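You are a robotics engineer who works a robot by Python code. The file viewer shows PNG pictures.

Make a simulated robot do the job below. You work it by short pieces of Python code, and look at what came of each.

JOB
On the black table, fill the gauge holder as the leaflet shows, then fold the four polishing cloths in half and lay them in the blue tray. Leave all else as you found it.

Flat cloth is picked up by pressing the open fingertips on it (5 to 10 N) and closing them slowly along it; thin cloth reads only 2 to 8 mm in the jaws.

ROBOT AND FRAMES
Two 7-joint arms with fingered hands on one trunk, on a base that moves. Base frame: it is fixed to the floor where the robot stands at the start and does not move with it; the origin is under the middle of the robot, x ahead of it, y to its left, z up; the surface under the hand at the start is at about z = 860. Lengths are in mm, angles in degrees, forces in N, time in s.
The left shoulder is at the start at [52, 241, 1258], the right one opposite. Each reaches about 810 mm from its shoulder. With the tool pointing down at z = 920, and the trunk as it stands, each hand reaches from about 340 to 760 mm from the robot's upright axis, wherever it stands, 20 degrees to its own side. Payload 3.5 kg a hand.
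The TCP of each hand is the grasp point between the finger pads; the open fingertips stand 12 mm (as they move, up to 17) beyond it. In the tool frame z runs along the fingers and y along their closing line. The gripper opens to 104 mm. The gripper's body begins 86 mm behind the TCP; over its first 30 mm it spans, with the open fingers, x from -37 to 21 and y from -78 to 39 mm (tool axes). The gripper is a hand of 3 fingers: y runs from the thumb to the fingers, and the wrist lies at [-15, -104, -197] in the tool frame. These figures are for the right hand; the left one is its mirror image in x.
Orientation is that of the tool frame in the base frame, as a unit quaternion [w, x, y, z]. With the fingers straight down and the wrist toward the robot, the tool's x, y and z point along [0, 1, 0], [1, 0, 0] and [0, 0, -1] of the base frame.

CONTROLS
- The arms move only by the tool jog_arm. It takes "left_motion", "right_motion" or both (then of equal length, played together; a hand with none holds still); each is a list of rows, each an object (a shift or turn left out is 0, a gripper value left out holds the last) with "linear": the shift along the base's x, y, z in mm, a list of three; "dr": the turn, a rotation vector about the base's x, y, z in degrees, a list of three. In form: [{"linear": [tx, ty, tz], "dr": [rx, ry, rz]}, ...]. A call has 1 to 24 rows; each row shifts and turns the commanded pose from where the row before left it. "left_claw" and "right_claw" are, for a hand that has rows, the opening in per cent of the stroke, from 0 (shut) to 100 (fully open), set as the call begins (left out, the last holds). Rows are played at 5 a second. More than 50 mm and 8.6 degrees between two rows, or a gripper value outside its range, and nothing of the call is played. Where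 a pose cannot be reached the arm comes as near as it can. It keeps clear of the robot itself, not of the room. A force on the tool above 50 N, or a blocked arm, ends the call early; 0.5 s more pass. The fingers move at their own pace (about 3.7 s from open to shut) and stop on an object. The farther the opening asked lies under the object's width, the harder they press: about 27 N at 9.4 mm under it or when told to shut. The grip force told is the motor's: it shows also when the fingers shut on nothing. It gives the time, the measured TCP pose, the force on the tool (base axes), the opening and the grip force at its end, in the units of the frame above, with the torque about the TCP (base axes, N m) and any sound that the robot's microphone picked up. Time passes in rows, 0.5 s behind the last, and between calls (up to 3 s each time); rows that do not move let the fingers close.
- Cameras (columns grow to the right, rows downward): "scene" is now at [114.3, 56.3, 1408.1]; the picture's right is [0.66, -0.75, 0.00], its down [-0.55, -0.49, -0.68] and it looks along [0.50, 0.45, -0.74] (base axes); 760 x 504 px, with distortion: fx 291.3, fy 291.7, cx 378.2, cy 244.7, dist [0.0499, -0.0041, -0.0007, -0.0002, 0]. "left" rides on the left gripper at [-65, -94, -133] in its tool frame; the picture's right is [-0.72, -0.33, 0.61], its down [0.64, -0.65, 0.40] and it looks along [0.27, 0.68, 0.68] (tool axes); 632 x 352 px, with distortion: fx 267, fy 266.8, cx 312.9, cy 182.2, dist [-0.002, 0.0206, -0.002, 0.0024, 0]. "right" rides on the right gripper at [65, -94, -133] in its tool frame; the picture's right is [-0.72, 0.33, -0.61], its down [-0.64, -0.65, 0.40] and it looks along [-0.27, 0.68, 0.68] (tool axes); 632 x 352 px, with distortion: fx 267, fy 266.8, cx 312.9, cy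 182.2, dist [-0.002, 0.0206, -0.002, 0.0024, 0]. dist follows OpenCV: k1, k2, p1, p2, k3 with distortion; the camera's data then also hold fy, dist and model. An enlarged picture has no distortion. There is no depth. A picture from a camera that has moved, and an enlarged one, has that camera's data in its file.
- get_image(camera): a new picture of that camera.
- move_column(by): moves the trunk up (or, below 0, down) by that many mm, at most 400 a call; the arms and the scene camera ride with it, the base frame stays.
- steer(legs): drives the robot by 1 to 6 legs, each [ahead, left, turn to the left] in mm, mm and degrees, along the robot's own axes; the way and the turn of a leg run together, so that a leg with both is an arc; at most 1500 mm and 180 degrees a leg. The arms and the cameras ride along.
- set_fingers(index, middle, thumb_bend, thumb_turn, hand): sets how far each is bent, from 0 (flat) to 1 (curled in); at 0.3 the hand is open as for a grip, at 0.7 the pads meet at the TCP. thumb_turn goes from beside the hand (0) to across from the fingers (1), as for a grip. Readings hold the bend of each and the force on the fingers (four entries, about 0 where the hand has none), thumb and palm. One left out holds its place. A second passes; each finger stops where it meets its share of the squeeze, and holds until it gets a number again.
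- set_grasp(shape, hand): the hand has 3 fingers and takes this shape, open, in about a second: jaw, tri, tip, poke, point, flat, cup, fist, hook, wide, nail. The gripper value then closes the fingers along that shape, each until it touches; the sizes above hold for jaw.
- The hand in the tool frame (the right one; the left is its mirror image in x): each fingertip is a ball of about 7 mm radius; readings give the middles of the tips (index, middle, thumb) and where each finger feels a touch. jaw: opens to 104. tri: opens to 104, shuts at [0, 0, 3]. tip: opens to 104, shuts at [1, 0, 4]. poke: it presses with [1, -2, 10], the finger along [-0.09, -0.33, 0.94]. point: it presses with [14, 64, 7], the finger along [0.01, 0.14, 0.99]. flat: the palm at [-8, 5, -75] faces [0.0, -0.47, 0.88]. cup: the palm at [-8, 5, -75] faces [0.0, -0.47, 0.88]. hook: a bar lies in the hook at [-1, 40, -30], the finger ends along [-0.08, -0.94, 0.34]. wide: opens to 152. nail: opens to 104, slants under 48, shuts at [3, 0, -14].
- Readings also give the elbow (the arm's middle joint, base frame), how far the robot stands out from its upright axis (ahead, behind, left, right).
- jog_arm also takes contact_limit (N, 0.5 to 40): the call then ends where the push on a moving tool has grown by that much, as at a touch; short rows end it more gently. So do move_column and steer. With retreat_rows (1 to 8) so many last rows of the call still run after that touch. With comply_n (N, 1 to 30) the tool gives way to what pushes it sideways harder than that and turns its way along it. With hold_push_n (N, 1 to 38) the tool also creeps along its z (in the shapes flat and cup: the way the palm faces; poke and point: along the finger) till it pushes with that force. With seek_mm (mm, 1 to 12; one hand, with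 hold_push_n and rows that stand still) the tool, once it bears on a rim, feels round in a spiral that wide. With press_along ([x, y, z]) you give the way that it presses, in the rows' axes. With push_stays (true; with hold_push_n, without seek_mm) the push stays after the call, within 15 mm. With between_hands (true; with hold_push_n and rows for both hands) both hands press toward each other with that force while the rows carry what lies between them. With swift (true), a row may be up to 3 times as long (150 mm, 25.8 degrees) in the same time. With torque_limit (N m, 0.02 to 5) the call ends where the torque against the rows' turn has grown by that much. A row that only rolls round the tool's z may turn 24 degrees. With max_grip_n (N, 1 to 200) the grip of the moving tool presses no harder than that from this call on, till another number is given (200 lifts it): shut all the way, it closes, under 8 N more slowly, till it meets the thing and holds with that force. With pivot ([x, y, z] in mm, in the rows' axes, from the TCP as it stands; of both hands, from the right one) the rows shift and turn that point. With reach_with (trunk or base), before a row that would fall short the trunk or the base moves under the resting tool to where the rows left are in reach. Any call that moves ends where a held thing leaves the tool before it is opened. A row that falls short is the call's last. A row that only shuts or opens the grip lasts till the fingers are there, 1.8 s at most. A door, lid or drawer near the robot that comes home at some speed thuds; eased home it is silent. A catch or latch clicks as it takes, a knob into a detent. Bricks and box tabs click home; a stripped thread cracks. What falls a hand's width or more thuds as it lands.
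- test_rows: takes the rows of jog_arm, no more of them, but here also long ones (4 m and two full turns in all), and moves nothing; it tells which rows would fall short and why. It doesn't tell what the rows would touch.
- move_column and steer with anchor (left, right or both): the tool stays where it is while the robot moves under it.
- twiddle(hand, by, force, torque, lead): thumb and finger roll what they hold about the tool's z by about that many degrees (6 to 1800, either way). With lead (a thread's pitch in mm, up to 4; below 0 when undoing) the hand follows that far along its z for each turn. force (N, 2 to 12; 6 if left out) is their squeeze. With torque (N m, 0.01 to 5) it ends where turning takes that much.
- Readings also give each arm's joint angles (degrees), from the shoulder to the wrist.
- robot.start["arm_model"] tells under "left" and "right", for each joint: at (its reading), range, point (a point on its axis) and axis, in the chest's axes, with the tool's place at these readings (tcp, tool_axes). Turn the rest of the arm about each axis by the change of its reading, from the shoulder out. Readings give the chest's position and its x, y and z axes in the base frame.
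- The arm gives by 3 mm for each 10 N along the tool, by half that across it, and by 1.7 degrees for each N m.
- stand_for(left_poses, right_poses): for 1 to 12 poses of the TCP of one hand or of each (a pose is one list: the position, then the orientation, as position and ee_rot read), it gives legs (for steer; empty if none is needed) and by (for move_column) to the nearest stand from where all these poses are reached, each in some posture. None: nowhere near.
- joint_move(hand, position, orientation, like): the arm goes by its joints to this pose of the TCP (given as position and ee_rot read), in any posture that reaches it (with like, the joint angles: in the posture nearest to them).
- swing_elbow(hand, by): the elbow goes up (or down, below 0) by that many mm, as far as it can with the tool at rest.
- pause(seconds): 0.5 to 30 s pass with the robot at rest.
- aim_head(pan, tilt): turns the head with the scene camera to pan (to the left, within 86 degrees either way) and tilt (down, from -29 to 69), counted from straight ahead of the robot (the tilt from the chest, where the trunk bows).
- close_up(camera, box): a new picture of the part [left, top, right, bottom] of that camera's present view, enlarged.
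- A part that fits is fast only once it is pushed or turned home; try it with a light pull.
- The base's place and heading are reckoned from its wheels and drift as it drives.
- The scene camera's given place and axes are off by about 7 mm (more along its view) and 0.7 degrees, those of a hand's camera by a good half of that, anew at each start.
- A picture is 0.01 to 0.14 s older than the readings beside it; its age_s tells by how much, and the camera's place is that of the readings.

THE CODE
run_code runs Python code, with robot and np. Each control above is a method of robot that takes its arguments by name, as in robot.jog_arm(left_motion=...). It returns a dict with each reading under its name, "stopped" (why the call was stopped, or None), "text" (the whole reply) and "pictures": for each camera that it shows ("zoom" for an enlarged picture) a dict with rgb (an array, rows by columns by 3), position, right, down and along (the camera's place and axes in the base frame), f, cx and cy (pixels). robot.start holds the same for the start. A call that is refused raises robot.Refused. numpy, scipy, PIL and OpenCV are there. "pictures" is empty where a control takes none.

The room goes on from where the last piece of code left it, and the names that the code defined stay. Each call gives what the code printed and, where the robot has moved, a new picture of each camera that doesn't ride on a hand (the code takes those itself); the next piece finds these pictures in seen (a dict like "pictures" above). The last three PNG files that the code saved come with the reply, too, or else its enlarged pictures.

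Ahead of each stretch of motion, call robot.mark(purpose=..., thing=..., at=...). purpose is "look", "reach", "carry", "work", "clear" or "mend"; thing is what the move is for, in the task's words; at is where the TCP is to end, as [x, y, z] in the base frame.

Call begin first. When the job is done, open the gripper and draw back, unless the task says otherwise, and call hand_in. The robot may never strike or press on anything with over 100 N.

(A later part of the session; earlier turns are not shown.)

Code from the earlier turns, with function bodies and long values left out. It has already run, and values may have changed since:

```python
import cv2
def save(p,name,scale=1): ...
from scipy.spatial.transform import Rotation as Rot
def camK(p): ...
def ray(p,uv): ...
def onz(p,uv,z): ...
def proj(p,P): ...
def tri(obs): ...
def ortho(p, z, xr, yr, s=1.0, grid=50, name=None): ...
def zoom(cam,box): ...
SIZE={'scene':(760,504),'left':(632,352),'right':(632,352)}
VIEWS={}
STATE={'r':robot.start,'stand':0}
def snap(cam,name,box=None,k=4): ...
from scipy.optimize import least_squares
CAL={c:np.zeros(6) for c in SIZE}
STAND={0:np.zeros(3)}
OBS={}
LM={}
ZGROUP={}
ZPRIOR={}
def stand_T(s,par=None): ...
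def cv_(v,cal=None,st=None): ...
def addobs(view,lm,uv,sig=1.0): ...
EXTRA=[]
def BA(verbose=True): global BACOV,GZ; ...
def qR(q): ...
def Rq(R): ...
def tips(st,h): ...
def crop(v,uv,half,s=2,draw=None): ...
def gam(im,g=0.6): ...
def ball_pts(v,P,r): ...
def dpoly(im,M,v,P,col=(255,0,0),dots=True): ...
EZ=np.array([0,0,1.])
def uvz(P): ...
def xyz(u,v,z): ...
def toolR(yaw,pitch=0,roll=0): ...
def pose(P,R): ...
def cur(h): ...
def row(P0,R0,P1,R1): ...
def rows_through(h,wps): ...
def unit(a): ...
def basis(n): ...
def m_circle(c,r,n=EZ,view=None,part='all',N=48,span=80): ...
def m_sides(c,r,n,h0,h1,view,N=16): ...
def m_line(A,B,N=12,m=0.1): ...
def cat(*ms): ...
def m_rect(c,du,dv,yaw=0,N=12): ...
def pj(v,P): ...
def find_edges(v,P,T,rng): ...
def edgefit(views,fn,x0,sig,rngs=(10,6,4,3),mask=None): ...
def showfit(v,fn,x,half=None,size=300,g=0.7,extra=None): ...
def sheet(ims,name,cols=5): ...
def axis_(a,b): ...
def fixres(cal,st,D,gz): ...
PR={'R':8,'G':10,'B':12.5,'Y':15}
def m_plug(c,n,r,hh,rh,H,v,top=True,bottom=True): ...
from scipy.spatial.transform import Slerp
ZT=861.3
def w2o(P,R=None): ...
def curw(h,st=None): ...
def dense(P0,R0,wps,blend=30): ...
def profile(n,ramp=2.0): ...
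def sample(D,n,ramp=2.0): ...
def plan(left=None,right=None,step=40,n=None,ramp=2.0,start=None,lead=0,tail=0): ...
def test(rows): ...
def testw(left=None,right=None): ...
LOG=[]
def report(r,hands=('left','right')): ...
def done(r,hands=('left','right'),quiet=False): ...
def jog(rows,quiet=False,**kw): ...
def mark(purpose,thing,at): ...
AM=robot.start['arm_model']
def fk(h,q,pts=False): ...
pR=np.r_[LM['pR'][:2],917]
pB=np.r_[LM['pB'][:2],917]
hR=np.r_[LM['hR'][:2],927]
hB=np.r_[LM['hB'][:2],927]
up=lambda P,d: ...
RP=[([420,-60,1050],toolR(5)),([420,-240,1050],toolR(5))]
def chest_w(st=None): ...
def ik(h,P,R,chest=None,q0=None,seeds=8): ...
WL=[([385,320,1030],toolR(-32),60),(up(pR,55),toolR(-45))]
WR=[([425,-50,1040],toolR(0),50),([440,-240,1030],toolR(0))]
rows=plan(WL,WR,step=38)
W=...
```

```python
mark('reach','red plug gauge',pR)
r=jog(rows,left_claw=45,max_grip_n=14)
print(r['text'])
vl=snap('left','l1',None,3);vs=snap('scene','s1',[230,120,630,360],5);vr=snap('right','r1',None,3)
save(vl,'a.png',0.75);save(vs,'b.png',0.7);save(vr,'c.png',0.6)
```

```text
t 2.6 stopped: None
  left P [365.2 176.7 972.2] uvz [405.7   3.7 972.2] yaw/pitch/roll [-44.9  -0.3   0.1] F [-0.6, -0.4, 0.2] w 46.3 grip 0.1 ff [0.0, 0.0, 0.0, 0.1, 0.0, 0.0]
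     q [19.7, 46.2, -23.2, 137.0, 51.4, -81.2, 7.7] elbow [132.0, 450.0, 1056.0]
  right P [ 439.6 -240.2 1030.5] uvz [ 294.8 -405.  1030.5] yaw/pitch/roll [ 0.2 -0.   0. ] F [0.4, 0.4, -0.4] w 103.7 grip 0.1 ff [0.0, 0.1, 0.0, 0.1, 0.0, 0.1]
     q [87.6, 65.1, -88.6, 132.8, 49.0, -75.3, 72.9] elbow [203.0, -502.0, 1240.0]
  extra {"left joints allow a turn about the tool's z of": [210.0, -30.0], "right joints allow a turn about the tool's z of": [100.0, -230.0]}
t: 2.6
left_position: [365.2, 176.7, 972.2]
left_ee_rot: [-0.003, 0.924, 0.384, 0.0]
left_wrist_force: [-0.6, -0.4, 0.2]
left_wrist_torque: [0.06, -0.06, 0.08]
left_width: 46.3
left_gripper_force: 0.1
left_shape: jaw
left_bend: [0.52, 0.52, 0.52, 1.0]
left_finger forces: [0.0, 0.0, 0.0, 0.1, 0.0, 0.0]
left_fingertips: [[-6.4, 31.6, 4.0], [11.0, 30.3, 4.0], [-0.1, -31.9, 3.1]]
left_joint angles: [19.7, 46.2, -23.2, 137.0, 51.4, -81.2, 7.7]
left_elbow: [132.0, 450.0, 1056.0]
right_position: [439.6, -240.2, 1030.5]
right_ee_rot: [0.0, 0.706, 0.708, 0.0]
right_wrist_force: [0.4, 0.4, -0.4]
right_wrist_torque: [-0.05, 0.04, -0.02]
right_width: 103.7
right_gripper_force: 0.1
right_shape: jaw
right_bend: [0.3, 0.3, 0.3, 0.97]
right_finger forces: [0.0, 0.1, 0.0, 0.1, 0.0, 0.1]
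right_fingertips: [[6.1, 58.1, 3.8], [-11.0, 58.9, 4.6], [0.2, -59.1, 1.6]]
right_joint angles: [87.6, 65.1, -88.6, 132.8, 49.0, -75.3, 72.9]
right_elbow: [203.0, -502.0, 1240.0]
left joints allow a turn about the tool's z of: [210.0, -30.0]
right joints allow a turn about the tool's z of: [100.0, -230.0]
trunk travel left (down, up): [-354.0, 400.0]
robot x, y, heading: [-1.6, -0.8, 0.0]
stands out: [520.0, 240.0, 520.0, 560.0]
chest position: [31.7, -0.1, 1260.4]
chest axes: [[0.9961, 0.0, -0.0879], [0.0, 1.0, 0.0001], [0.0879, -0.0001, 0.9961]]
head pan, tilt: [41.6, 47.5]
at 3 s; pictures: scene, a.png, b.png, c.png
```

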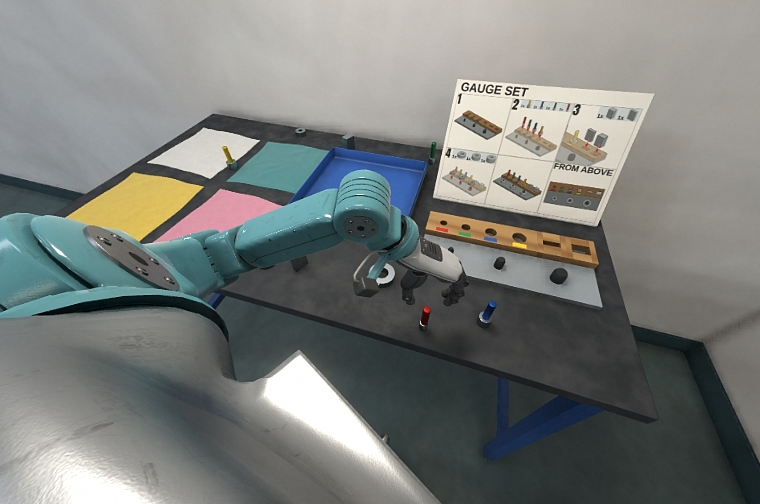

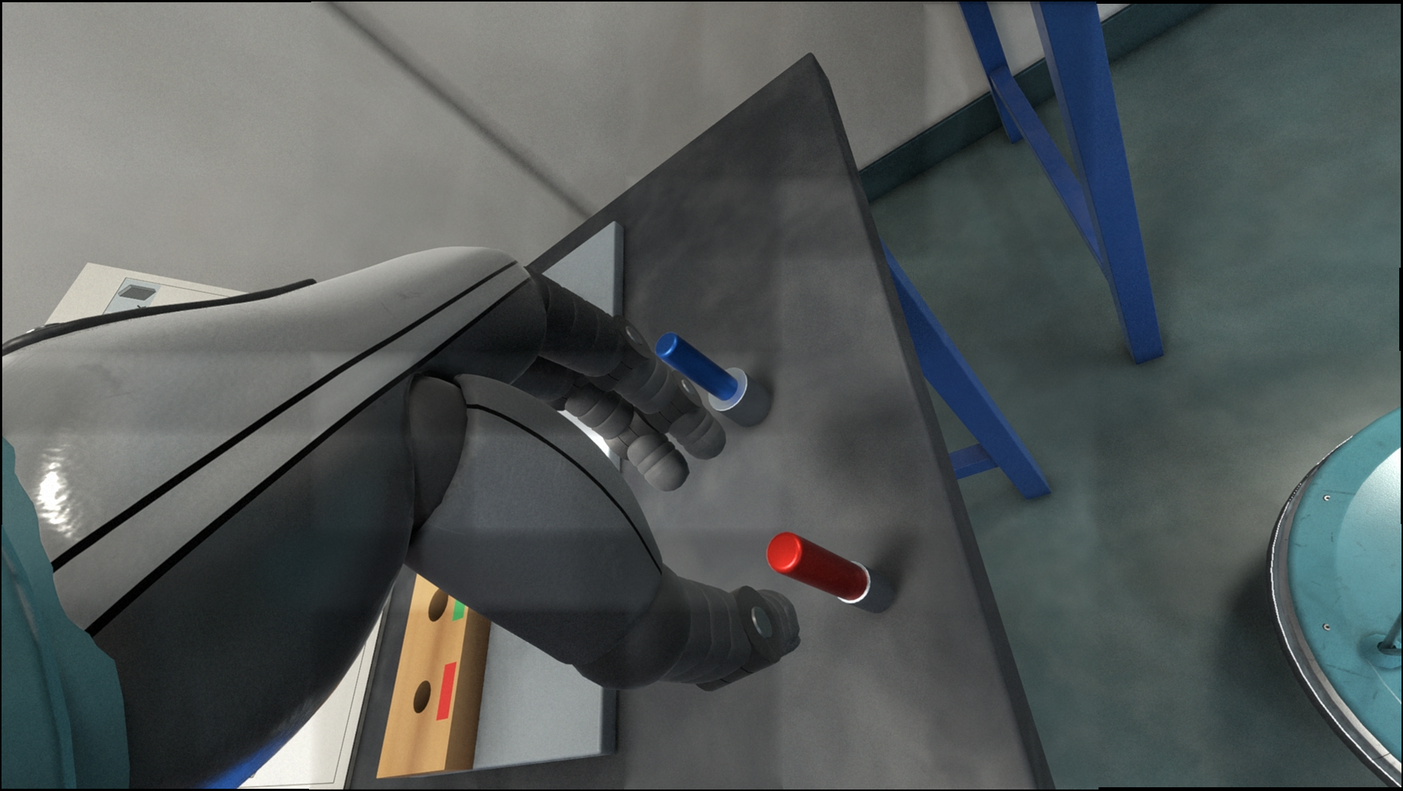

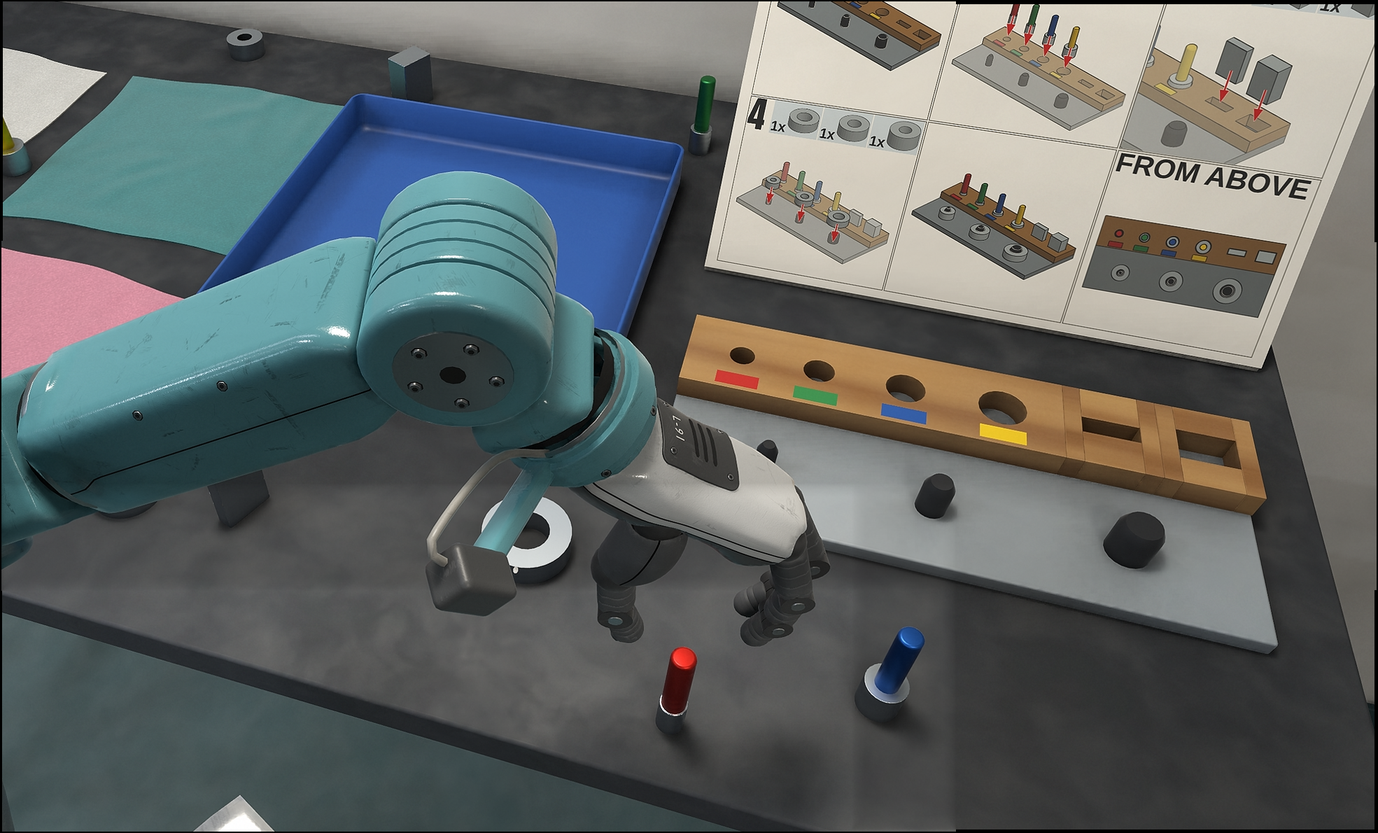

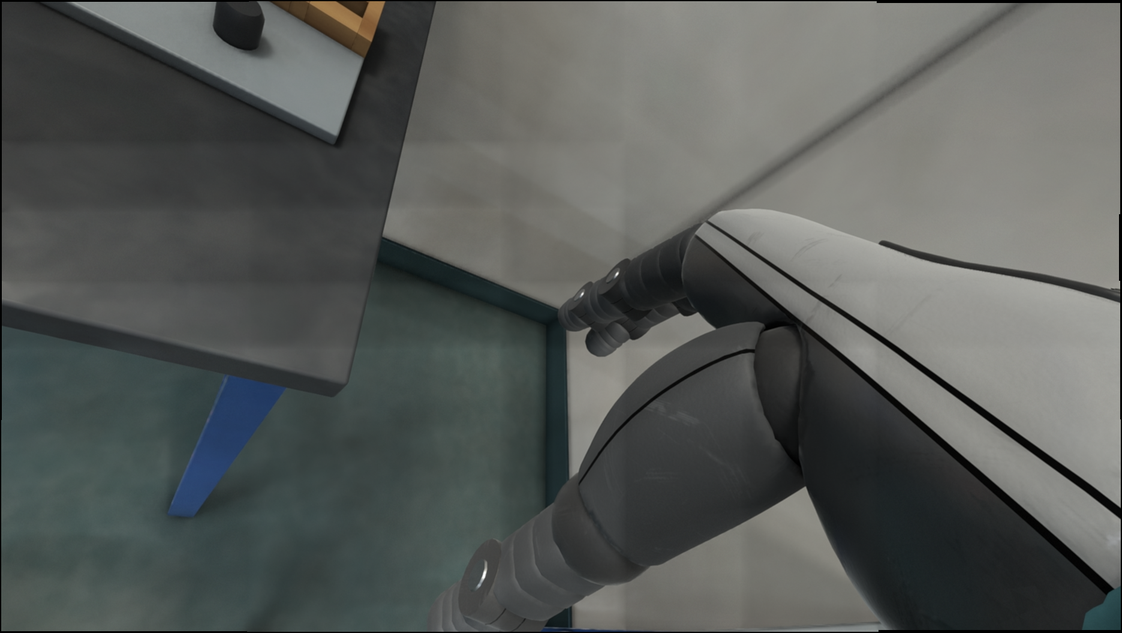

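```python
vs2=snap('scene','s1b',[50,100,380,260],5)
zw=GZ['wood']
HD={'R':17.8,'G':21.8,'B':26.8,'Y':31.8}
def holder_obs(vn,which=None,thr=0.75,rngs=(10,6,4,3),show=None):
    v=cv_(vn);zw=GZ['wood'];H,W=v['rgb'].shape[:2];got={}
    for l in (which or ['hR','hG','hB','hY','lR','lG','lB','lY','sThin','sThick']):
        q=proj(v,LM[l])
        if not(20<q[0]<W-20 and 20<q[1]<H-20): continue
        if l[0]=='h': fn=lambda x,v,l=l:m_circle(np.r_[x[:2],zw],HD[l[1]]/2)
        elif l[0]=='l': fn=lambda x,v:m_rect(np.r_[x[:2],zw],12,30,-0.1)
        else: fn=lambda x,v,l=l:m_rect(np.r_[x[:2],zw],14 if l=='sThin' else 25.9,37,-0.1)
        try: x,inl,E=edgefit([v],fn,LM[l][:2],[5,5],rngs=rngs)
        except Exception as e: continue
        got[l]=((x-LM[l][:2]).round(1).tolist(),round(float(inl),2))
        if inl>=thr: addobs(vn,l,pj(v,np.r_[x,zw]),0.6)
        if show is not None: show.append(showfit(v,fn,x))
    return got
ims=[]
print(holder_obs('s1'));print(holder_obs('l1',['hR','lR'],show=ims))
for l in 'RB':
    for vn in('s1','l1'):
        v=cv_(vn);fn=lambda x,v:m_plug(x[:3],EZ,PR[l],x[3],7,75,v)
        x,inl,E=edgefit([v],fn,np.r_[LM['p'+l][:2],ZT,25],[3,3,3,1],rngs=(14,8,6,4,3));print(l,vn,x.round(2).tolist(),inl);ims.append(showfit(v,fn,x))
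        addobs(vn,'p'+l,pj(v,x[:3]+EZ*25),0.8);addobs(vn,'top'+l,pj(v,x[:3]+EZ*75),1.0)
sheet(ims,'a.png',3)
save(vs2,'b.png',0.8)
```

```text
{'hR': ([-0.0, 0.0], 1.0), 'hG': ([0.0, 0.1], 1.0), 'hB': ([0.1, 0.1], 1.0), 'hY': ([0.1, 0.2], 1.0), 'lR': ([-0.0, 0.1], 1.0), 'lG': ([0.1, 0.1], 1.0), 'lB': ([0.1, 0.1], 1.0), 'lY': ([-0.0, 0.1], 1.0), 'sThin': ([0.1, 0.2], 1.0), 'sThick': ([0.0, 0.1], 1.0)}
{'hR': ([2.3, -0.2], 1.0), 'lR': ([-1.2, -1.8], 0.71)}
R s1 [370.87, 179.41, 852.0, 25.83] 0.8666666666666667
R l1 [368.57, 176.71, 858.05, 23.37] 0.8833333333333333
B s1 [461.34, 96.03, 853.2, 23.41] 0.8833333333333333
B l1 [457.38, 94.48, 860.4, 23.81] 0.85
at 3 s; pictures: a.png, b.png
```

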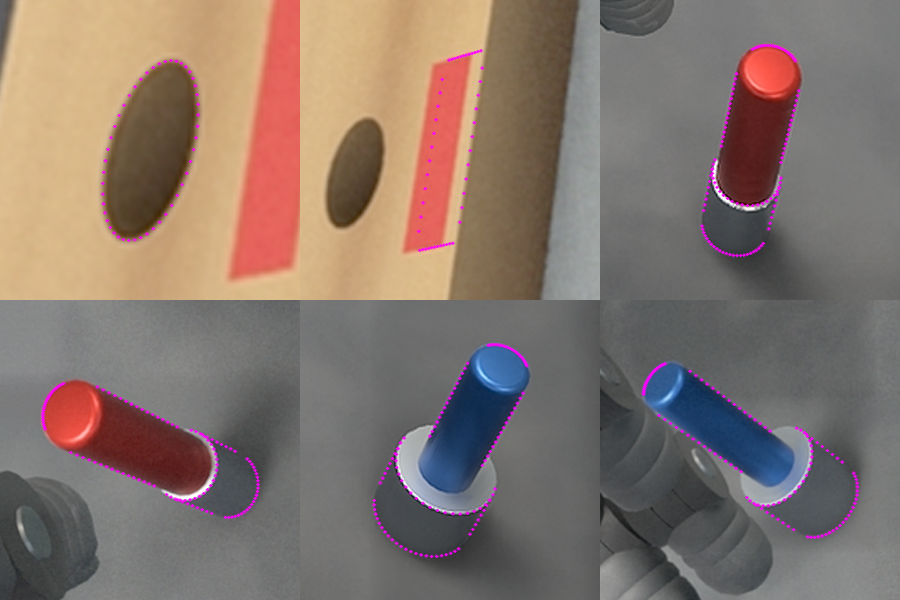

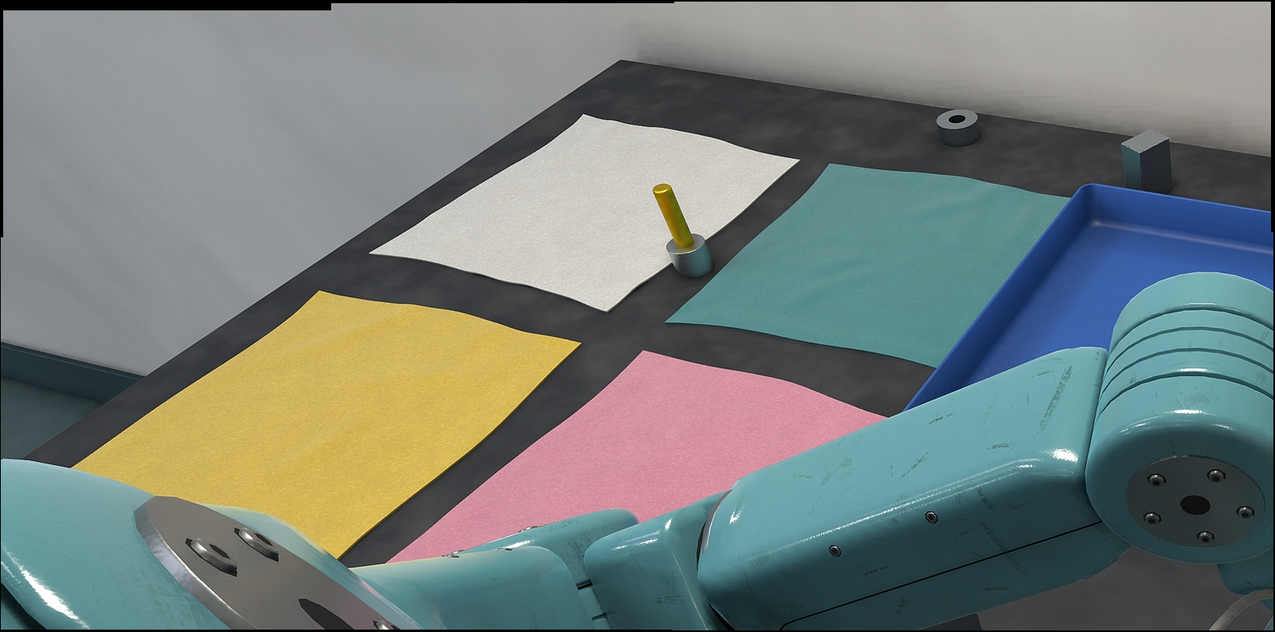

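```python
VP={}
def cv_(v,cal=None,st=None):
    if isinstance(v,str): v=VIEWS[v]
    if 'R0' not in v:
        _,_,v['R0'],v['c0']=camK(v)
    cal=CAL[v['cam']]+VP.get(v['name'],0) if cal is None else cal
    R=v['R0'];c=v['c0']+cal[:3]@R
    R=cv2.Rodrigues(np.radians(cal[3:]))[0].T@R
    Rs,ts=stand_T(v['stand'],st)
    R=R@Rs.T;c=Rs@c+ts
    return dict(rgb=v['rgb'],f=v['f'],cx=v['cx'],cy=v['cy'],position=c,right=R[0],down=R[1],along=R[2],name=v['name'])
def BA(verbose=True,last=6):
    names=sorted({l for _,l in OBS})
    for l in names:
        if l not in LM:
            ob=[(cv_(v),OBS[(v,k)][0]) for v,k in OBS if k==l]
            LM[l]=tri(ob)[0] if len(ob)>1 else onz(ob[0][0],ob[0][1],880)
    stands=[s for s in STAND if s!=0];cams=list(SIZE)
    groups=sorted({ZGROUP[l] for l in names if l in ZGROUP})
    views=[v for v in VIEWS if any(w==v for w,_ in OBS)]
    x0=np.concatenate([CAL[c] for c in cams]+[STAND[s] for s in stands]+[LM[l] for l in names]+[[np.mean([LM[l][2] for l in names if ZGROUP.get(l)==g]) for g in groups]]+[VP.get(v,np.zeros(6)) for v in views])
    vo={v:[(names.index(l),OBS[(w,l)]) for w,l in OBS if w==v] for v in views}
    va={v:(np.array([i for i,_ in vo[v]]),np.array([o[0] for _,o in vo[v]]),np.array([o[1] for _,o in vo[v]])) for v in views}
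    def unpack(x):
        cal={c:x[6*i:6*i+6] for i,c in enumerate(cams)};o=18
        st={0:np.zeros(3)}
        for s in stands: st[s]=x[o:o+3];o+=3
        P=x[o:o+3*len(names)].reshape(-1,3);o+=3*len(names)
        gz=dict(zip(groups,x[o:o+len(groups)]));o+=len(groups)
        return cal,st,P,gz,x[o:].reshape(-1,6)
    cache={}
    def res(x,split=False):
        cal,st,P,gz,vp=unpack(x);out=[];per={}
        for k,v in enumerate(views):
            V_=VIEWS[v];cc=cal[V_['cam']]+vp[k];key=cc.tobytes()+st[V_['stand']].tobytes()
            if cache.get(v,(None,))[0]!=key:
                c=cv_(V_,cc,st[V_['stand']]);cache[v]=(key,c['position'],np.array([c['right'],c['down'],c['along']]).T)
            _,cp,Rt=cache[v];idx,uv,sg=va[v]
            Q=(P[idx]-cp)@Rt
            e=(Q[:,:2]/Q[:,2:]*V_['f']+[V_['cx'],V_['cy']]-uv);per[v]=e
            out.append((e/sg[:,None]).ravel())
        if split: return per
        out.append(cal['scene']/[4,4,6,.45,.45,.45])
        for c in('left','right'): out.append(cal[c]/[2.5,2.5,4,.25,.25,.25])
        for s in stands: out.append(st[s]/[40,40,3])
        out.append((vp/[.35,.35,.35,.04,.04,.04]).ravel())
        out.append([(P[i,2]-gz[ZGROUP[l]])/0.15 for i,l in enumerate(names) if l in ZGROUP])
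        out.append([(gz[g]-ZPRIOR[g][0])/ZPRIOR[g][1] for g in groups if g in ZPRIOR])
        D=dict(zip(names,P))
        for f in EXTRA: out.append(np.atleast_1d(f(cal,st,D,gz)))
        return np.concatenate(out)
    x=x0.copy()
    for it in range(6):
        r0=res(x);J=np.empty((len(r0),len(x)))
        for i in range(len(x)):
            d=x.copy();d[i]+=1e-4;J[:,i]=(res(d)-r0)/1e-4
        rr=r0.copy()
        for k in range(6):
            w=(1+(rr/2)**2)**-0.25 if(it or k) else np.ones(len(rr))
            Jw=J*w[:,None];A=Jw.T@Jw+1e-6*np.eye(len(x));dx=-np.linalg.solve(A,Jw.T@(r0*w));rr=r0+J@dx
        x=x+dx
        if np.abs(dx).max()<0.05: break
    cal,st,P,gz,vp=unpack(x)
    CAL.update({c:cal[c].copy() for c in cams});STAND.update({s:st[s].copy() for s in stands});LM.update({l:P[i].copy() for i,l in enumerate(names)});VP.update({v:vp[k].copy() for k,v in enumerate(views)})
    global GZ,BACOV
    GZ=gz;BACOV=unpack(np.sqrt(np.diag(np.linalg.inv(A))))+(names,)
    if verbose:
        for c in cams: print(c,np.round(CAL[c],2).tolist(),'+-',np.round(BACOV[0][c],2).tolist())
        for s in stands[-2:]: print('stand',s,np.round(STAND[s],2).tolist(),'+-',np.round(BACOV[1][s],2).tolist())
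        print({g:round(float(z),1) for g,z in gz.items()})
        per=res(x,True)
        for v in views[-last:]:
            e=np.linalg.norm(per[v],axis=1);j=e.argmax();print(v,len(e),'rms px %.2f max %.2f %s'%(np.sqrt((e**2).mean()),e[j],names[va[v][0][j]]),'vp',VP[v].round(2).tolist())
def showlm(*ls):
    for l in ls: print(l,LM[l],uvz(LM[l]),'+-',BACOV[2][BACOV[-1].index(l)])
def fit_plug(vn,l,c0,top=True,ims=None,rngs=(10,6,4,3),add=True):
    v=cv_(vn);fn=lambda x,v:m_plug(x[:3],EZ,PR[l],24,7,74,v,top)
    x,inl,E=edgefit([v],fn,c0,[3,3,3],rngs=rngs);print(l,vn,x.round(2).tolist(),round(inl,2))
    if ims is not None: ims.append(showfit(v,fn,x))
    if add:
        addobs(vn,'p'+l,pj(v,x+EZ*24),0.8);ZGROUP['p'+l]='head'
        if top: addobs(vn,'top'+l,pj(v,x+EZ*74),0.8)
    return x
ims=[]
for l in 'RB':
    for vn in('s0','r0','s1','l1'): fit_plug(vn,l,np.r_[LM['p'+l][:2],ZT]+([1,0,0] if vn=='l1' else 0),not(l=='B' and vn=='s0'),ims)
sheet(ims,'a.png',4)
def plugres(cal,st,D,gz):
    return np.concatenate([(D['top'+l]-D['p'+l]-[0,0,50])/[.2,.2,.7] for l in 'RGBY' if 'p'+l in D and 'top'+l in D])
EXTRA[:]=[fixres,plugres,lambda cal,st,D,gz:[(np.linalg.norm(D['wBL']-D['wBR'])-380)/1.5]]
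ZPRIOR['head']=(884,3.0)
OBS.pop(('l1','lR'),None)
addobs('l1','wBL',np.array([376.5,778])/.75,2);addobs('l1','wFL',np.array([445,770.5])/.75,2)
BA();showlm('pR','pB','hR','hB','topR','ringL');print(np.linalg.norm(LM['wBL']-LM['wBR']))
```

```text
R s0 [369.04, 178.44, 856.11] 0.86
R r0 [367.21, 179.02, 856.52] 0.55
R s1 [369.23, 178.66, 855.95] 0.81
R l1 [367.31, 176.93, 860.79] 0.8
B s0 [461.91, 95.96, 851.91] 0.77
B r0 [455.9, 95.64, 861.44] 0.81
B s1 [457.57, 95.63, 859.17] 0.87
B l1 [455.03, 95.69, 863.24] 0.82
scene [-5.67, 1.61, 2.46, -0.38, -0.64, -0.19] +- [1.48, 1.4, 0.98, 0.13, 0.13, 0.09]
left [-0.36, 1.77, 1.2, -0.15, -0.29, -0.06] +- [0.64, 0.68, 1.01, 0.12, 0.12, 0.08]
right [1.19, -2.18, 7.1, -0.23, 0.23, 0.33] +- [0.68, 0.62, 1.2, 0.11, 0.11, 0.1]
{'head': 885.8, 'wood': 891.5}
s0 24 rms px 0.75 max 2.20 tip0_left1 vp [-0.01, -0.03, 0.05, -0.0, -0.0, -0.0]
l0 14 rms px 0.73 max 1.64 topG vp [-0.1, -0.09, -0.01, 0.01, -0.01, 0.0]
r0 17 rms px 0.74 max 1.73 wFR vp [0.02, -0.04, 0.04, -0.01, 0.01, 0.01]
l1 7 rms px 0.69 max 1.70 wFL vp [0.09, 0.13, 0.01, -0.01, 0.0, -0.01]
s1 14 rms px 0.22 max 0.45 topB vp [-0.03, 0.05, -0.04, -0.0, 0.0, 0.0]
pR [366.1 177.3 885.8] [406.8   3.8 885.8] +- [0.9 0.5 1.3]
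pB [455.7  95.5 885.8] [ 452.8 -108.4  885.8] +- [1.1 0.6 1.3]
hR [619.1 301.6 891.5] [688.6   8.1 891.5] +- [1.5 0.6 1.3]
hB [667.4 197.3 891.5] [ 687.7 -106.8  891.5] +- [1.6 0.6 1.3]
topR [366.1 177.2 935.4] [406.7   3.8 935.4] +- [0.9 0.5 1.2]
ringL [403.7 319.8 878.9] [501.7 116.7 878.9] +- [1.  0.5 1.3]
379.7575916969241
at 3 s; pictures: a.png
```

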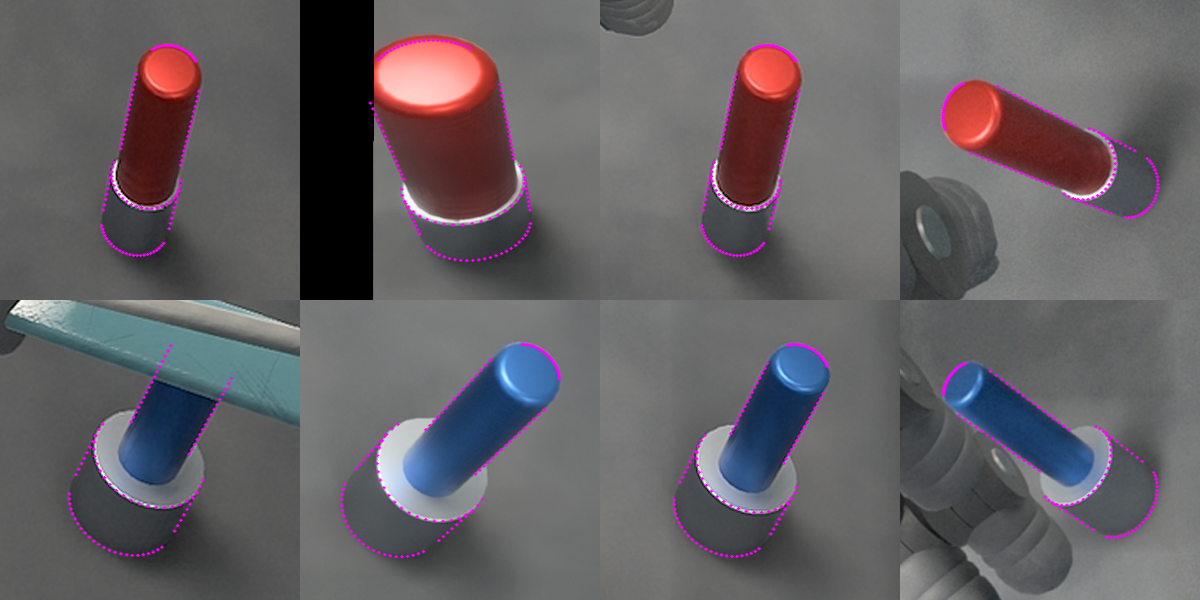

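```python
ZT=861.5
def still(h,n=1): return {h+'_motion':[{'linear':[0,0,0],'dr':[0,0,0]}]*n}
def goff(h): return np.array([2.3 if h=='left' else -2.3,0.9,0])
R=toolR(-45);G=np.r_[LM['pR'][:2],917]-R@goff('left')
mark('reach','red plug gauge',G)
r=jog(plan([(G,R)],step=20),left_claw=32)
print(r['left_fingertips'],G)
r=jog(still('left',1),left_claw=0,max_grip_n=14)
print(r['left_fingertips'],r['left_bend'])
a=zoom('left',[250,160,460,300]);b=zoom('scene',[385,275,475,345])
```

```text
t 3.9 stopped: None
  left P [364.4 176.9 917. ] uvz [405.    4.2 917. ] yaw/pitch/roll [-45.    0.3   0.1] F [-0.5, -0.3, 0.5] w 32.9 grip 0.1 ff [0.1, 0.1, 0.0, 0.0, 0.1, 0.0]
     q [11.9, 45.9, -25.5, 132.2, 45.0, -71.1, 3.0] elbow [103.0, 448.0, 1044.0]
  extra {"left joints allow a turn about the tool's z of": [220.0, -90.0]}
[[-5.7, 24.2, 4.6], [10.8, 23.9, 4.2], [0.7, -23.9, 3.5]] [363.9 176.3 917. ]
t 5.8 stopped: None
  left P [364.4 177.1 916.6] uvz [405.1   4.4 916.6] yaw/pitch/roll [-45.    0.3   0.1] F [0.3, -0.4, 0.6] w 5.8 grip 10.1 ff [6.7, 5.6, 0.0, 0.0, 10.3, 0.1]
     q [11.8, 45.9, -25.6, 132.1, 45.0, -71.1, 3.0] elbow [103.0, 448.0, 1044.0]
  extra {'left_mean force': [-0.17, -0.31, 0.59], 'left_touch': [[-1.8, 5.3, 4.0], [6.5, 6.3, 3.9], [1.1, -5.7, 2.7]], 'right_mean force': [0.52, 0.37, -0.62], "left joints allow a turn about the tool's z of": [220.0, -90.0]}
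[[-6.3, 9.2, 4.0], [11.4, 9.4, 3.6], [-0.9, -10.1, 3.4]] [0.69, 0.68, 0.68, 1.0]
at 6 s; pictures: scene, 179_zoom.png, 180_zoom.png
```

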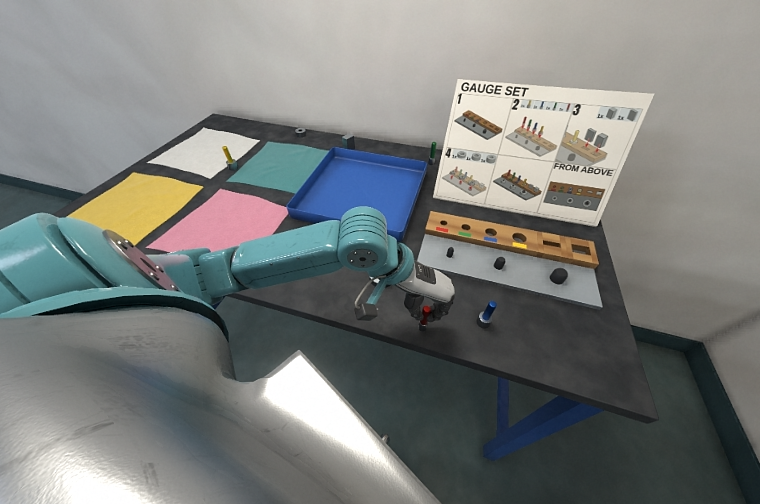

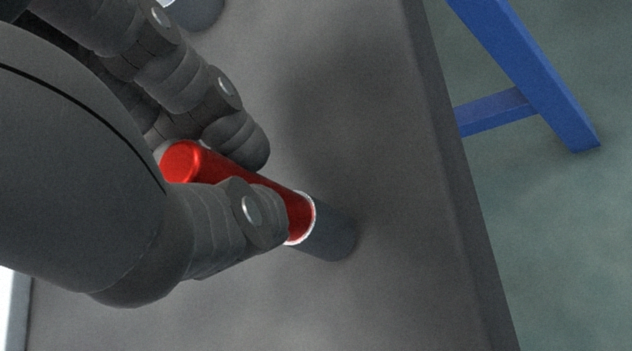

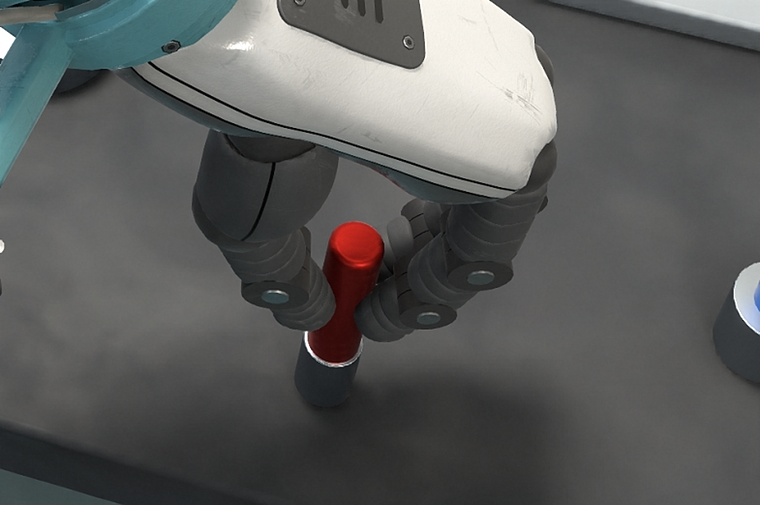

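```python
CMD={}
def cmdw(h):
    P,R=CMD[h];Rs,ts=stand_T(STATE['stand']);return Rs@P+ts,Rs@R
def sync(*hs):
    for h in hs or('left','right'): CMD[h]=cur(h)
sync()
_plan=plan
def plan(left=None,right=None,**kw):
    kw.setdefault('start',{h:cmdw(h) for h in CMD});return _plan(left,right,**kw)
def jog(rows,quiet=False,**kw):
    r=robot.jog_arm(**rows,**kw);hs=[h for h in('left','right') if h+'_motion' in rows]
    done(r,hs,quiet)
    for h in hs:
        P,R=CMD[h]
        for w in rows[h+'_motion']:
            P=P+np.array(w['linear']);R=Rot.from_rotvec(np.radians(w['dr'])).as_matrix()@R
        CMD[h]=(P,R)
        if r['stopped'] or 'hold_push_n' in kw or 'comply_n' in kw or np.linalg.norm(P-cur(h)[0])>4:
            print('   sync',h,P-cur(h)[0]);sync(h)
    return r
R2=toolR(-20);H=np.r_[LM['hR'][:2],891.5+55+7]-R2@goff('left')
P,R=cmdw('left')
rows=plan([(up(P,55),R,40),(up(H,25),R2,20),(H,R2)],step=35);print(len(rows['left_motion']),test(rows))
mark('carry','red plug gauge',H-[0,0,27])
r=jog(rows);print(H,r.get('left_touch'))
vl=snap('left','l2',[230,60,560,330],4);vs=snap('scene','s2',[400,160,600,290],5)
save(vl,'a.png',0.8);save(vs,'b.png',1)
```

```text
12 every row is in reach
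t 8.6 stopped: None
  left P [617.4 298.7 953.5] uvz [685.8   6.2 953.5] yaw/pitch/roll [-20.1  -0.1  -0.2] F [-0.8, -0.2, 0.0] w 5.0 grip 14.2 ff [6.8, 8.0, 0.0, 0.0, 11.7, 0.1]
     q [50.1, 32.3, -26.3, 74.1, 47.7, -70.0, -7.3] elbow [255.0, 391.0, 1092.0]
  extra {'left_touch': [[-3.1, 4.8, 3.3], [7.9, 7.1, 3.8], [0.6, -4.3, 3.4]], "left joints allow a turn about the tool's z of": [50.0, -120.0]}
[617.4 299.8 953.5] [[-3.1, 4.8, 3.3], [7.9, 7.1, 3.8], [0.6, -4.3, 3.4]]
at 9 s; pictures: scene, a.png, b.png
```

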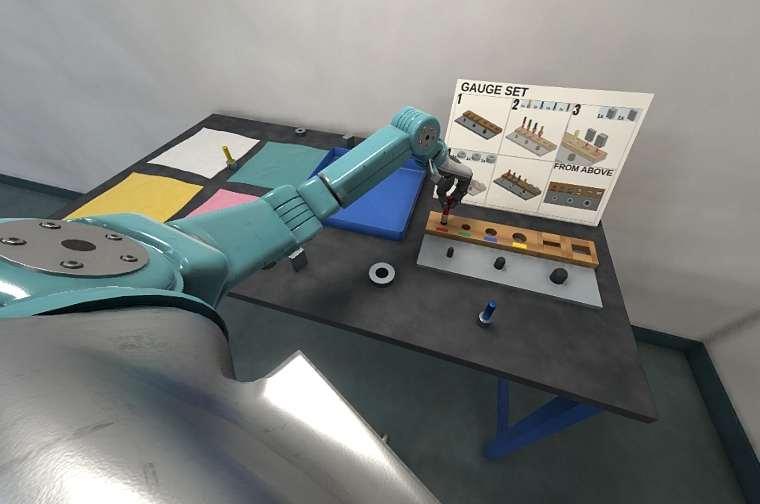

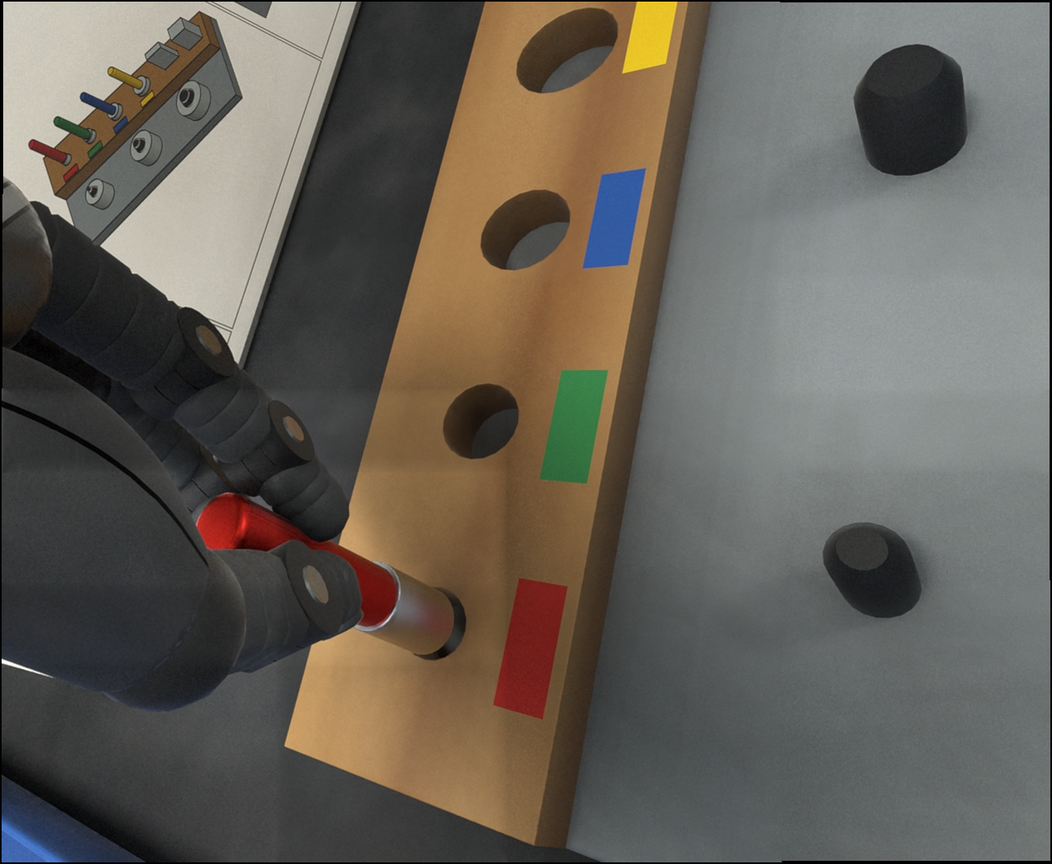

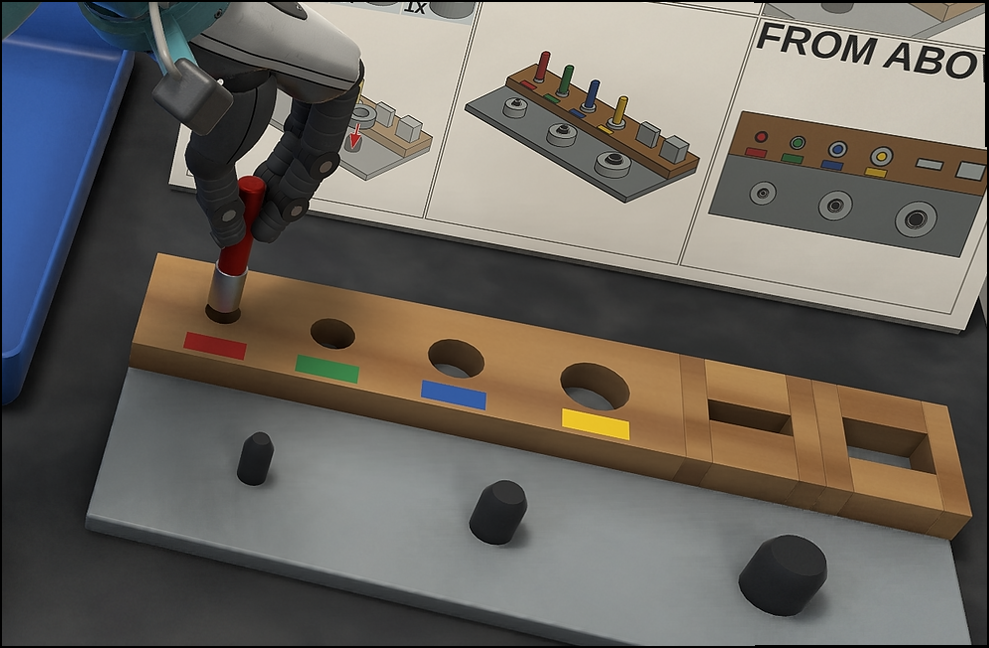

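```python
print(holder_obs('l2',['hG','hB','hY','lR','lG','lB']));print(holder_obs('s2',['hG','hB','hY','lR','lG','lB','lY','sThin','sThick']))
BA(last=3);showlm('hR','hB','pB')
def held_plug(l,h,vns,rngs=(10,6,4,3),depth=55,x0=None):
    P,R=curw(h);c=P+R@(goff(h)+[0,0,depth])
    vs_=[cv_(n) for n in vns]
    fn=lambda x,v:m_plug(x[:3],axis_(x[3],x[4]),PR[l],24,7,74,v)
    x,inl,E=edgefit(vs_,fn,np.r_[c,0,0] if x0 is None else x0,[3,3,3,4,4],rngs=rngs)
    print('bottom',x[:3].round(2).tolist(),'tilt u,v',x[3:].round(2).tolist(),'inl',round(inl,2),'in tool',R.T@(x[:3]-P),'to hole',(LM['h'+l]-x[:3]).round(2).tolist())
    sheet([showfit(v,fn,x,size=600,extra=m_circle(LM['h'+l],HD[l]/2)[0]) for v in vs_],'a.png')
    return x
x=held_plug('R','left',['l2','s2'])
```

```text
{'hG': ([-0.7, -0.5], 1.0), 'hB': ([-0.8, -0.3], 1.0), 'hY': ([-0.9, -0.2], 0.92), 'lR': ([-0.5, -0.6], 1.0), 'lG': ([-0.6, -0.5], 1.0), 'lB': ([-0.7, -0.4], 1.0)}
{'hG': ([0.1, -0.1], 1.0), 'hB': ([0.2, -0.1], 1.0), 'hY': ([0.2, -0.1], 1.0), 'lR': ([0.1, -0.1], 1.0), 'lG': ([0.2, -0.1], 1.0), 'lB': ([0.2, -0.0], 1.0), 'lY': ([0.1, -0.1], 1.0), 'sThin': ([0.2, -0.1], 1.0), 'sThick': ([0.2, -0.1], 1.0)}
scene [-5.68, 1.17, 2.57, -0.43, -0.64, -0.14] +- [1.32, 1.29, 0.93, 0.12, 0.11, 0.08]
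left [-0.74, 1.75, 1.06, -0.14, -0.22, -0.04] +- [0.53, 0.53, 0.96, 0.09, 0.1, 0.07]
right [1.18, -2.26, 6.96, -0.28, 0.23, 0.34] +- [0.65, 0.62, 1.06, 0.1, 0.09, 0.09]
{'head': 886.0, 'wood': 891.7}
s1 14 rms px 0.22 max 0.48 topB vp [-0.01, 0.03, -0.03, -0.0, 0.0, 0.0]
l2 6 rms px 0.12 max 0.18 hY vp [-0.23, 0.05, -0.04, 0.0, -0.01, -0.01]
s2 9 rms px 0.05 max 0.09 hY vp [-0.02, 0.01, 0.01, -0.0, -0.0, 0.0]
hR [618.7 301.3 891.6] [688.1   8.  891.6] +- [1.  0.5 1. ]
hB [666.9 197.1 891.6] [ 687.2 -106.9  891.6] +- [1.1 0.5 1. ]
pB [455.4  95.4 885.9] [ 452.5 -108.3  885.9] +- [0.9 0.5 1.1]
bottom [616.03, 300.83, 900.38] tilt u,v [2.81, -0.63] inl 0.73 in tool [ 1.7 -1.9 53.1] to hole [2.65, 0.48, -8.73]
at 9 s; pictures: a.png
```

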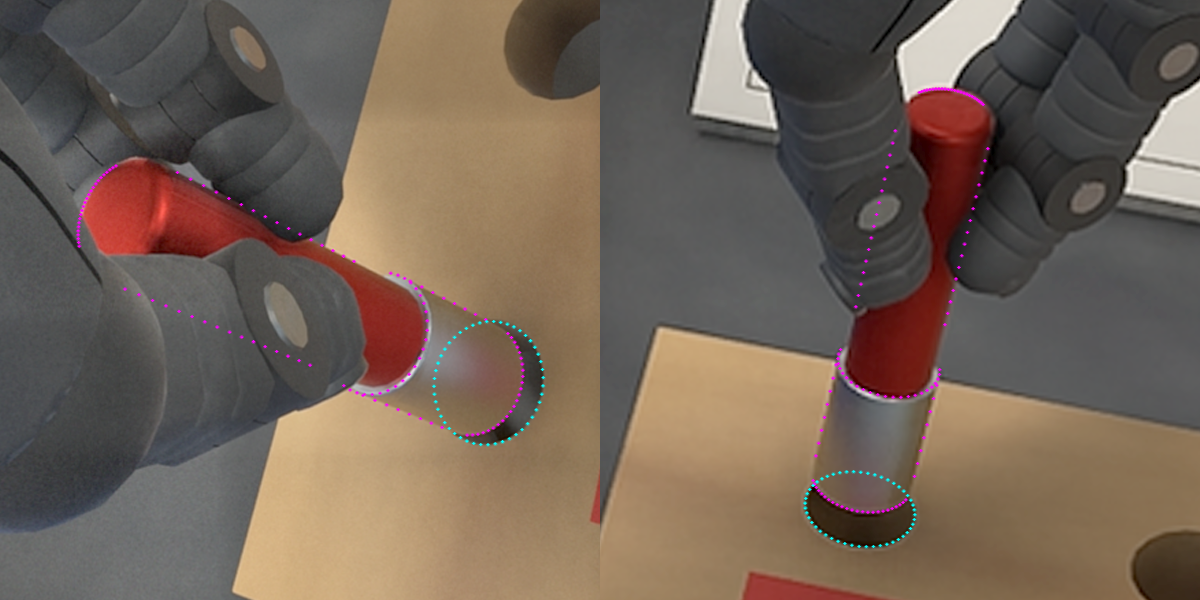

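```python
def rot_to(a,b):
    ax=np.cross(a,b);s=np.linalg.norm(ax)
    return np.eye(3) if s<1e-9 else Rot.from_rotvec(ax/s*np.arctan2(s,a@b)).as_matrix()
def aligned(h,c,Rfix,target):
    "commanded pose that brings the held point c to target, turned by Rfix"
    P,R=curw(h);Pc,Rc=cmdw(h)
    return np.array(target,float)+Rfix@(P-c)+(Pc-P),Rfix@Rc
def seq(h,items):
    "explicit rows through the given poses"
    P,R=CMD[h];out=[]
    for w in items:
        P1,R1=w2o(w[0],w[1]);out.append(row(P,R,P1,R1));P,R=P1,R1
    return {h+'_motion':out}
def insert(h,c,Rfix,hole,thing,depth=20,over=1.5,limit=5,gap=3.0):
    P1,R1=aligned(h,c,Rfix,up(hole,gap));Pc,Rc=cmdw(h)
    Rm=Slerp([0,1],Rot.from_matrix([Rc,R1]))(0.65).as_matrix();Pm=Pc+(P1-Pc)*[.7,.7,.4]
    it=[(Pm,Rm),(P1,R1)]+[(up(P1,-d),R1) for d in(gap*0.6,gap+1,gap+4,gap+8,gap+12,gap+depth-4,gap+depth-1.5,gap+depth+over)]
    mark('carry',thing,it[-1][0])
    print('expected end z',(P1-(Pc-curw(h)[0]))[2]-gap-depth)
    return jog(seq(h,it),contact_limit=limit)
c=x[:3]+[0.45,0.15,-0.6]
r=insert('left',c,rot_to(axis_(x[3],x[4]),EZ),LM['hR'],'red plug gauge')
a=zoom('left',[250,160,460,300]);b=zoom('scene',[405,170,495,240])
```

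```text
expected end z 925.3174726251294
t 11.0 stopped: None
  left P [617.5 298.4 927.5] uvz [685.8   5.9 927.5] yaw/pitch/roll [-20.1   2.8   1.2] F [-0.6, 0.1, 4.6] w 5.8 grip 14.5 ff [7.7, 9.4, 0.1, 0.0, 12.7, 0.1]
     q [45.7, 32.3, -26.0, 75.0, 45.9, -63.6, -7.9] elbow [241.0, 391.0, 1077.0]
  extra {'left_touch': [[-3.6, 5.1, 3.1], [8.1, 6.9, 3.5], [1.1, -4.5, 3.0]], "left joints allow a turn about the tool's z of": [50.0, -120.0]}
at 11 s; pictures: scene, 204_zoom.png, 205_zoom.png
```

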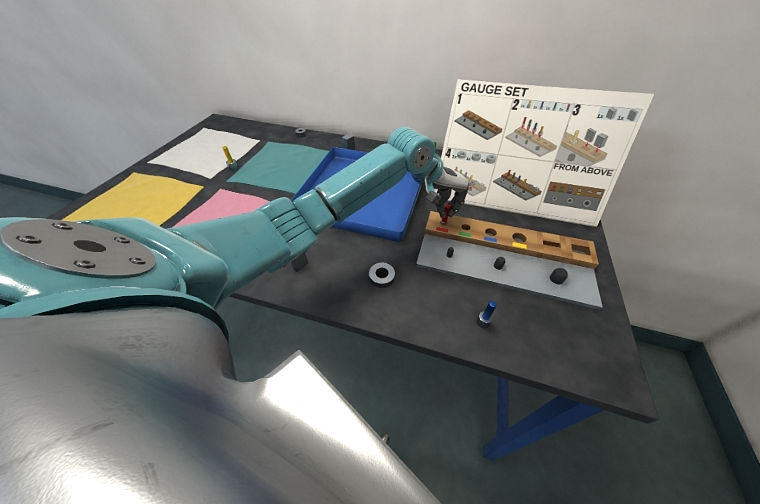

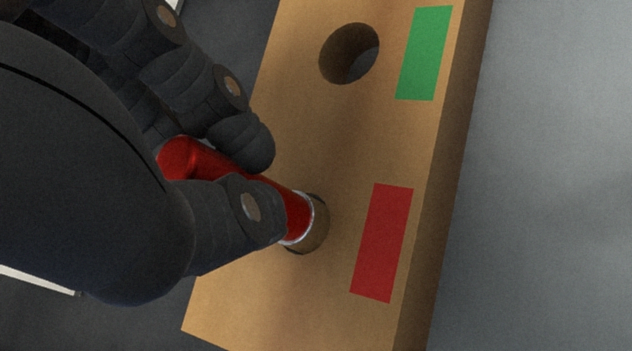

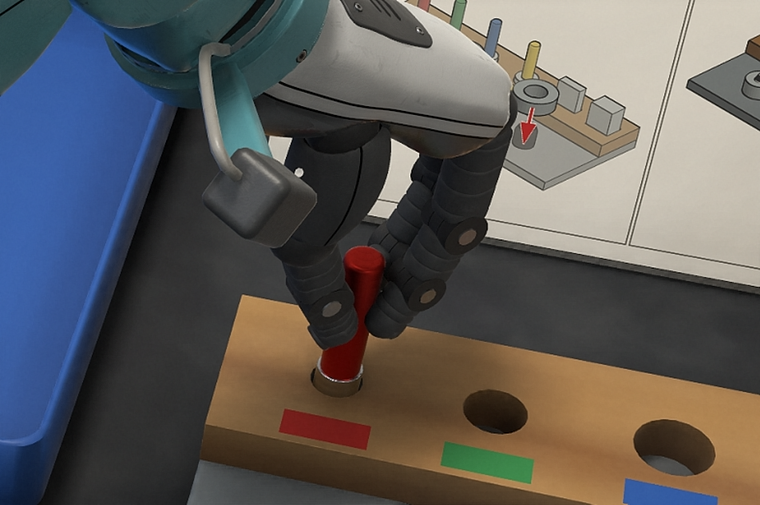

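```python
def goff(h): return np.array([2.2 if h=='left' else -2.2,0.5,0])
P,R=cmdw('left');Pm=curw('left')[0]
Rb=toolR(-25,2.3);G=np.r_[LM['pB'][:2],917]-Rb@goff('left')
rows=plan([(up(Pm,62),R,20),(up(G,70),Rb,30),(G,Rb)],step=38,lead=2);print(len(rows['left_motion']),test(rows))
n=6
mark('clear','red plug gauge',up(Pm,62))
print([np.round(w['linear']) for w in rows['left_motion']])
```

```text
15 every row is in reach
[array([0., 0., 0.]), array([0., 0., 0.]), array([ 0., -0., 12.]), array([ 0., -0., 30.]), array([ -7., -10.,  23.]), array([-21., -26.,   1.]), array([-22., -27.,  -0.]), array([-22., -27.,  -0.]), array([-22., -27.,  -0.]), array([-22., -27.,  -0.]), array([-22., -27.,  -0.]), array([-19., -24.,  -5.]), array([ -7.,  -9., -24.]), array([ -0.,  -0., -30.]), array([  0.,   0., -12.])]
at 11 s; pictures: scene
```

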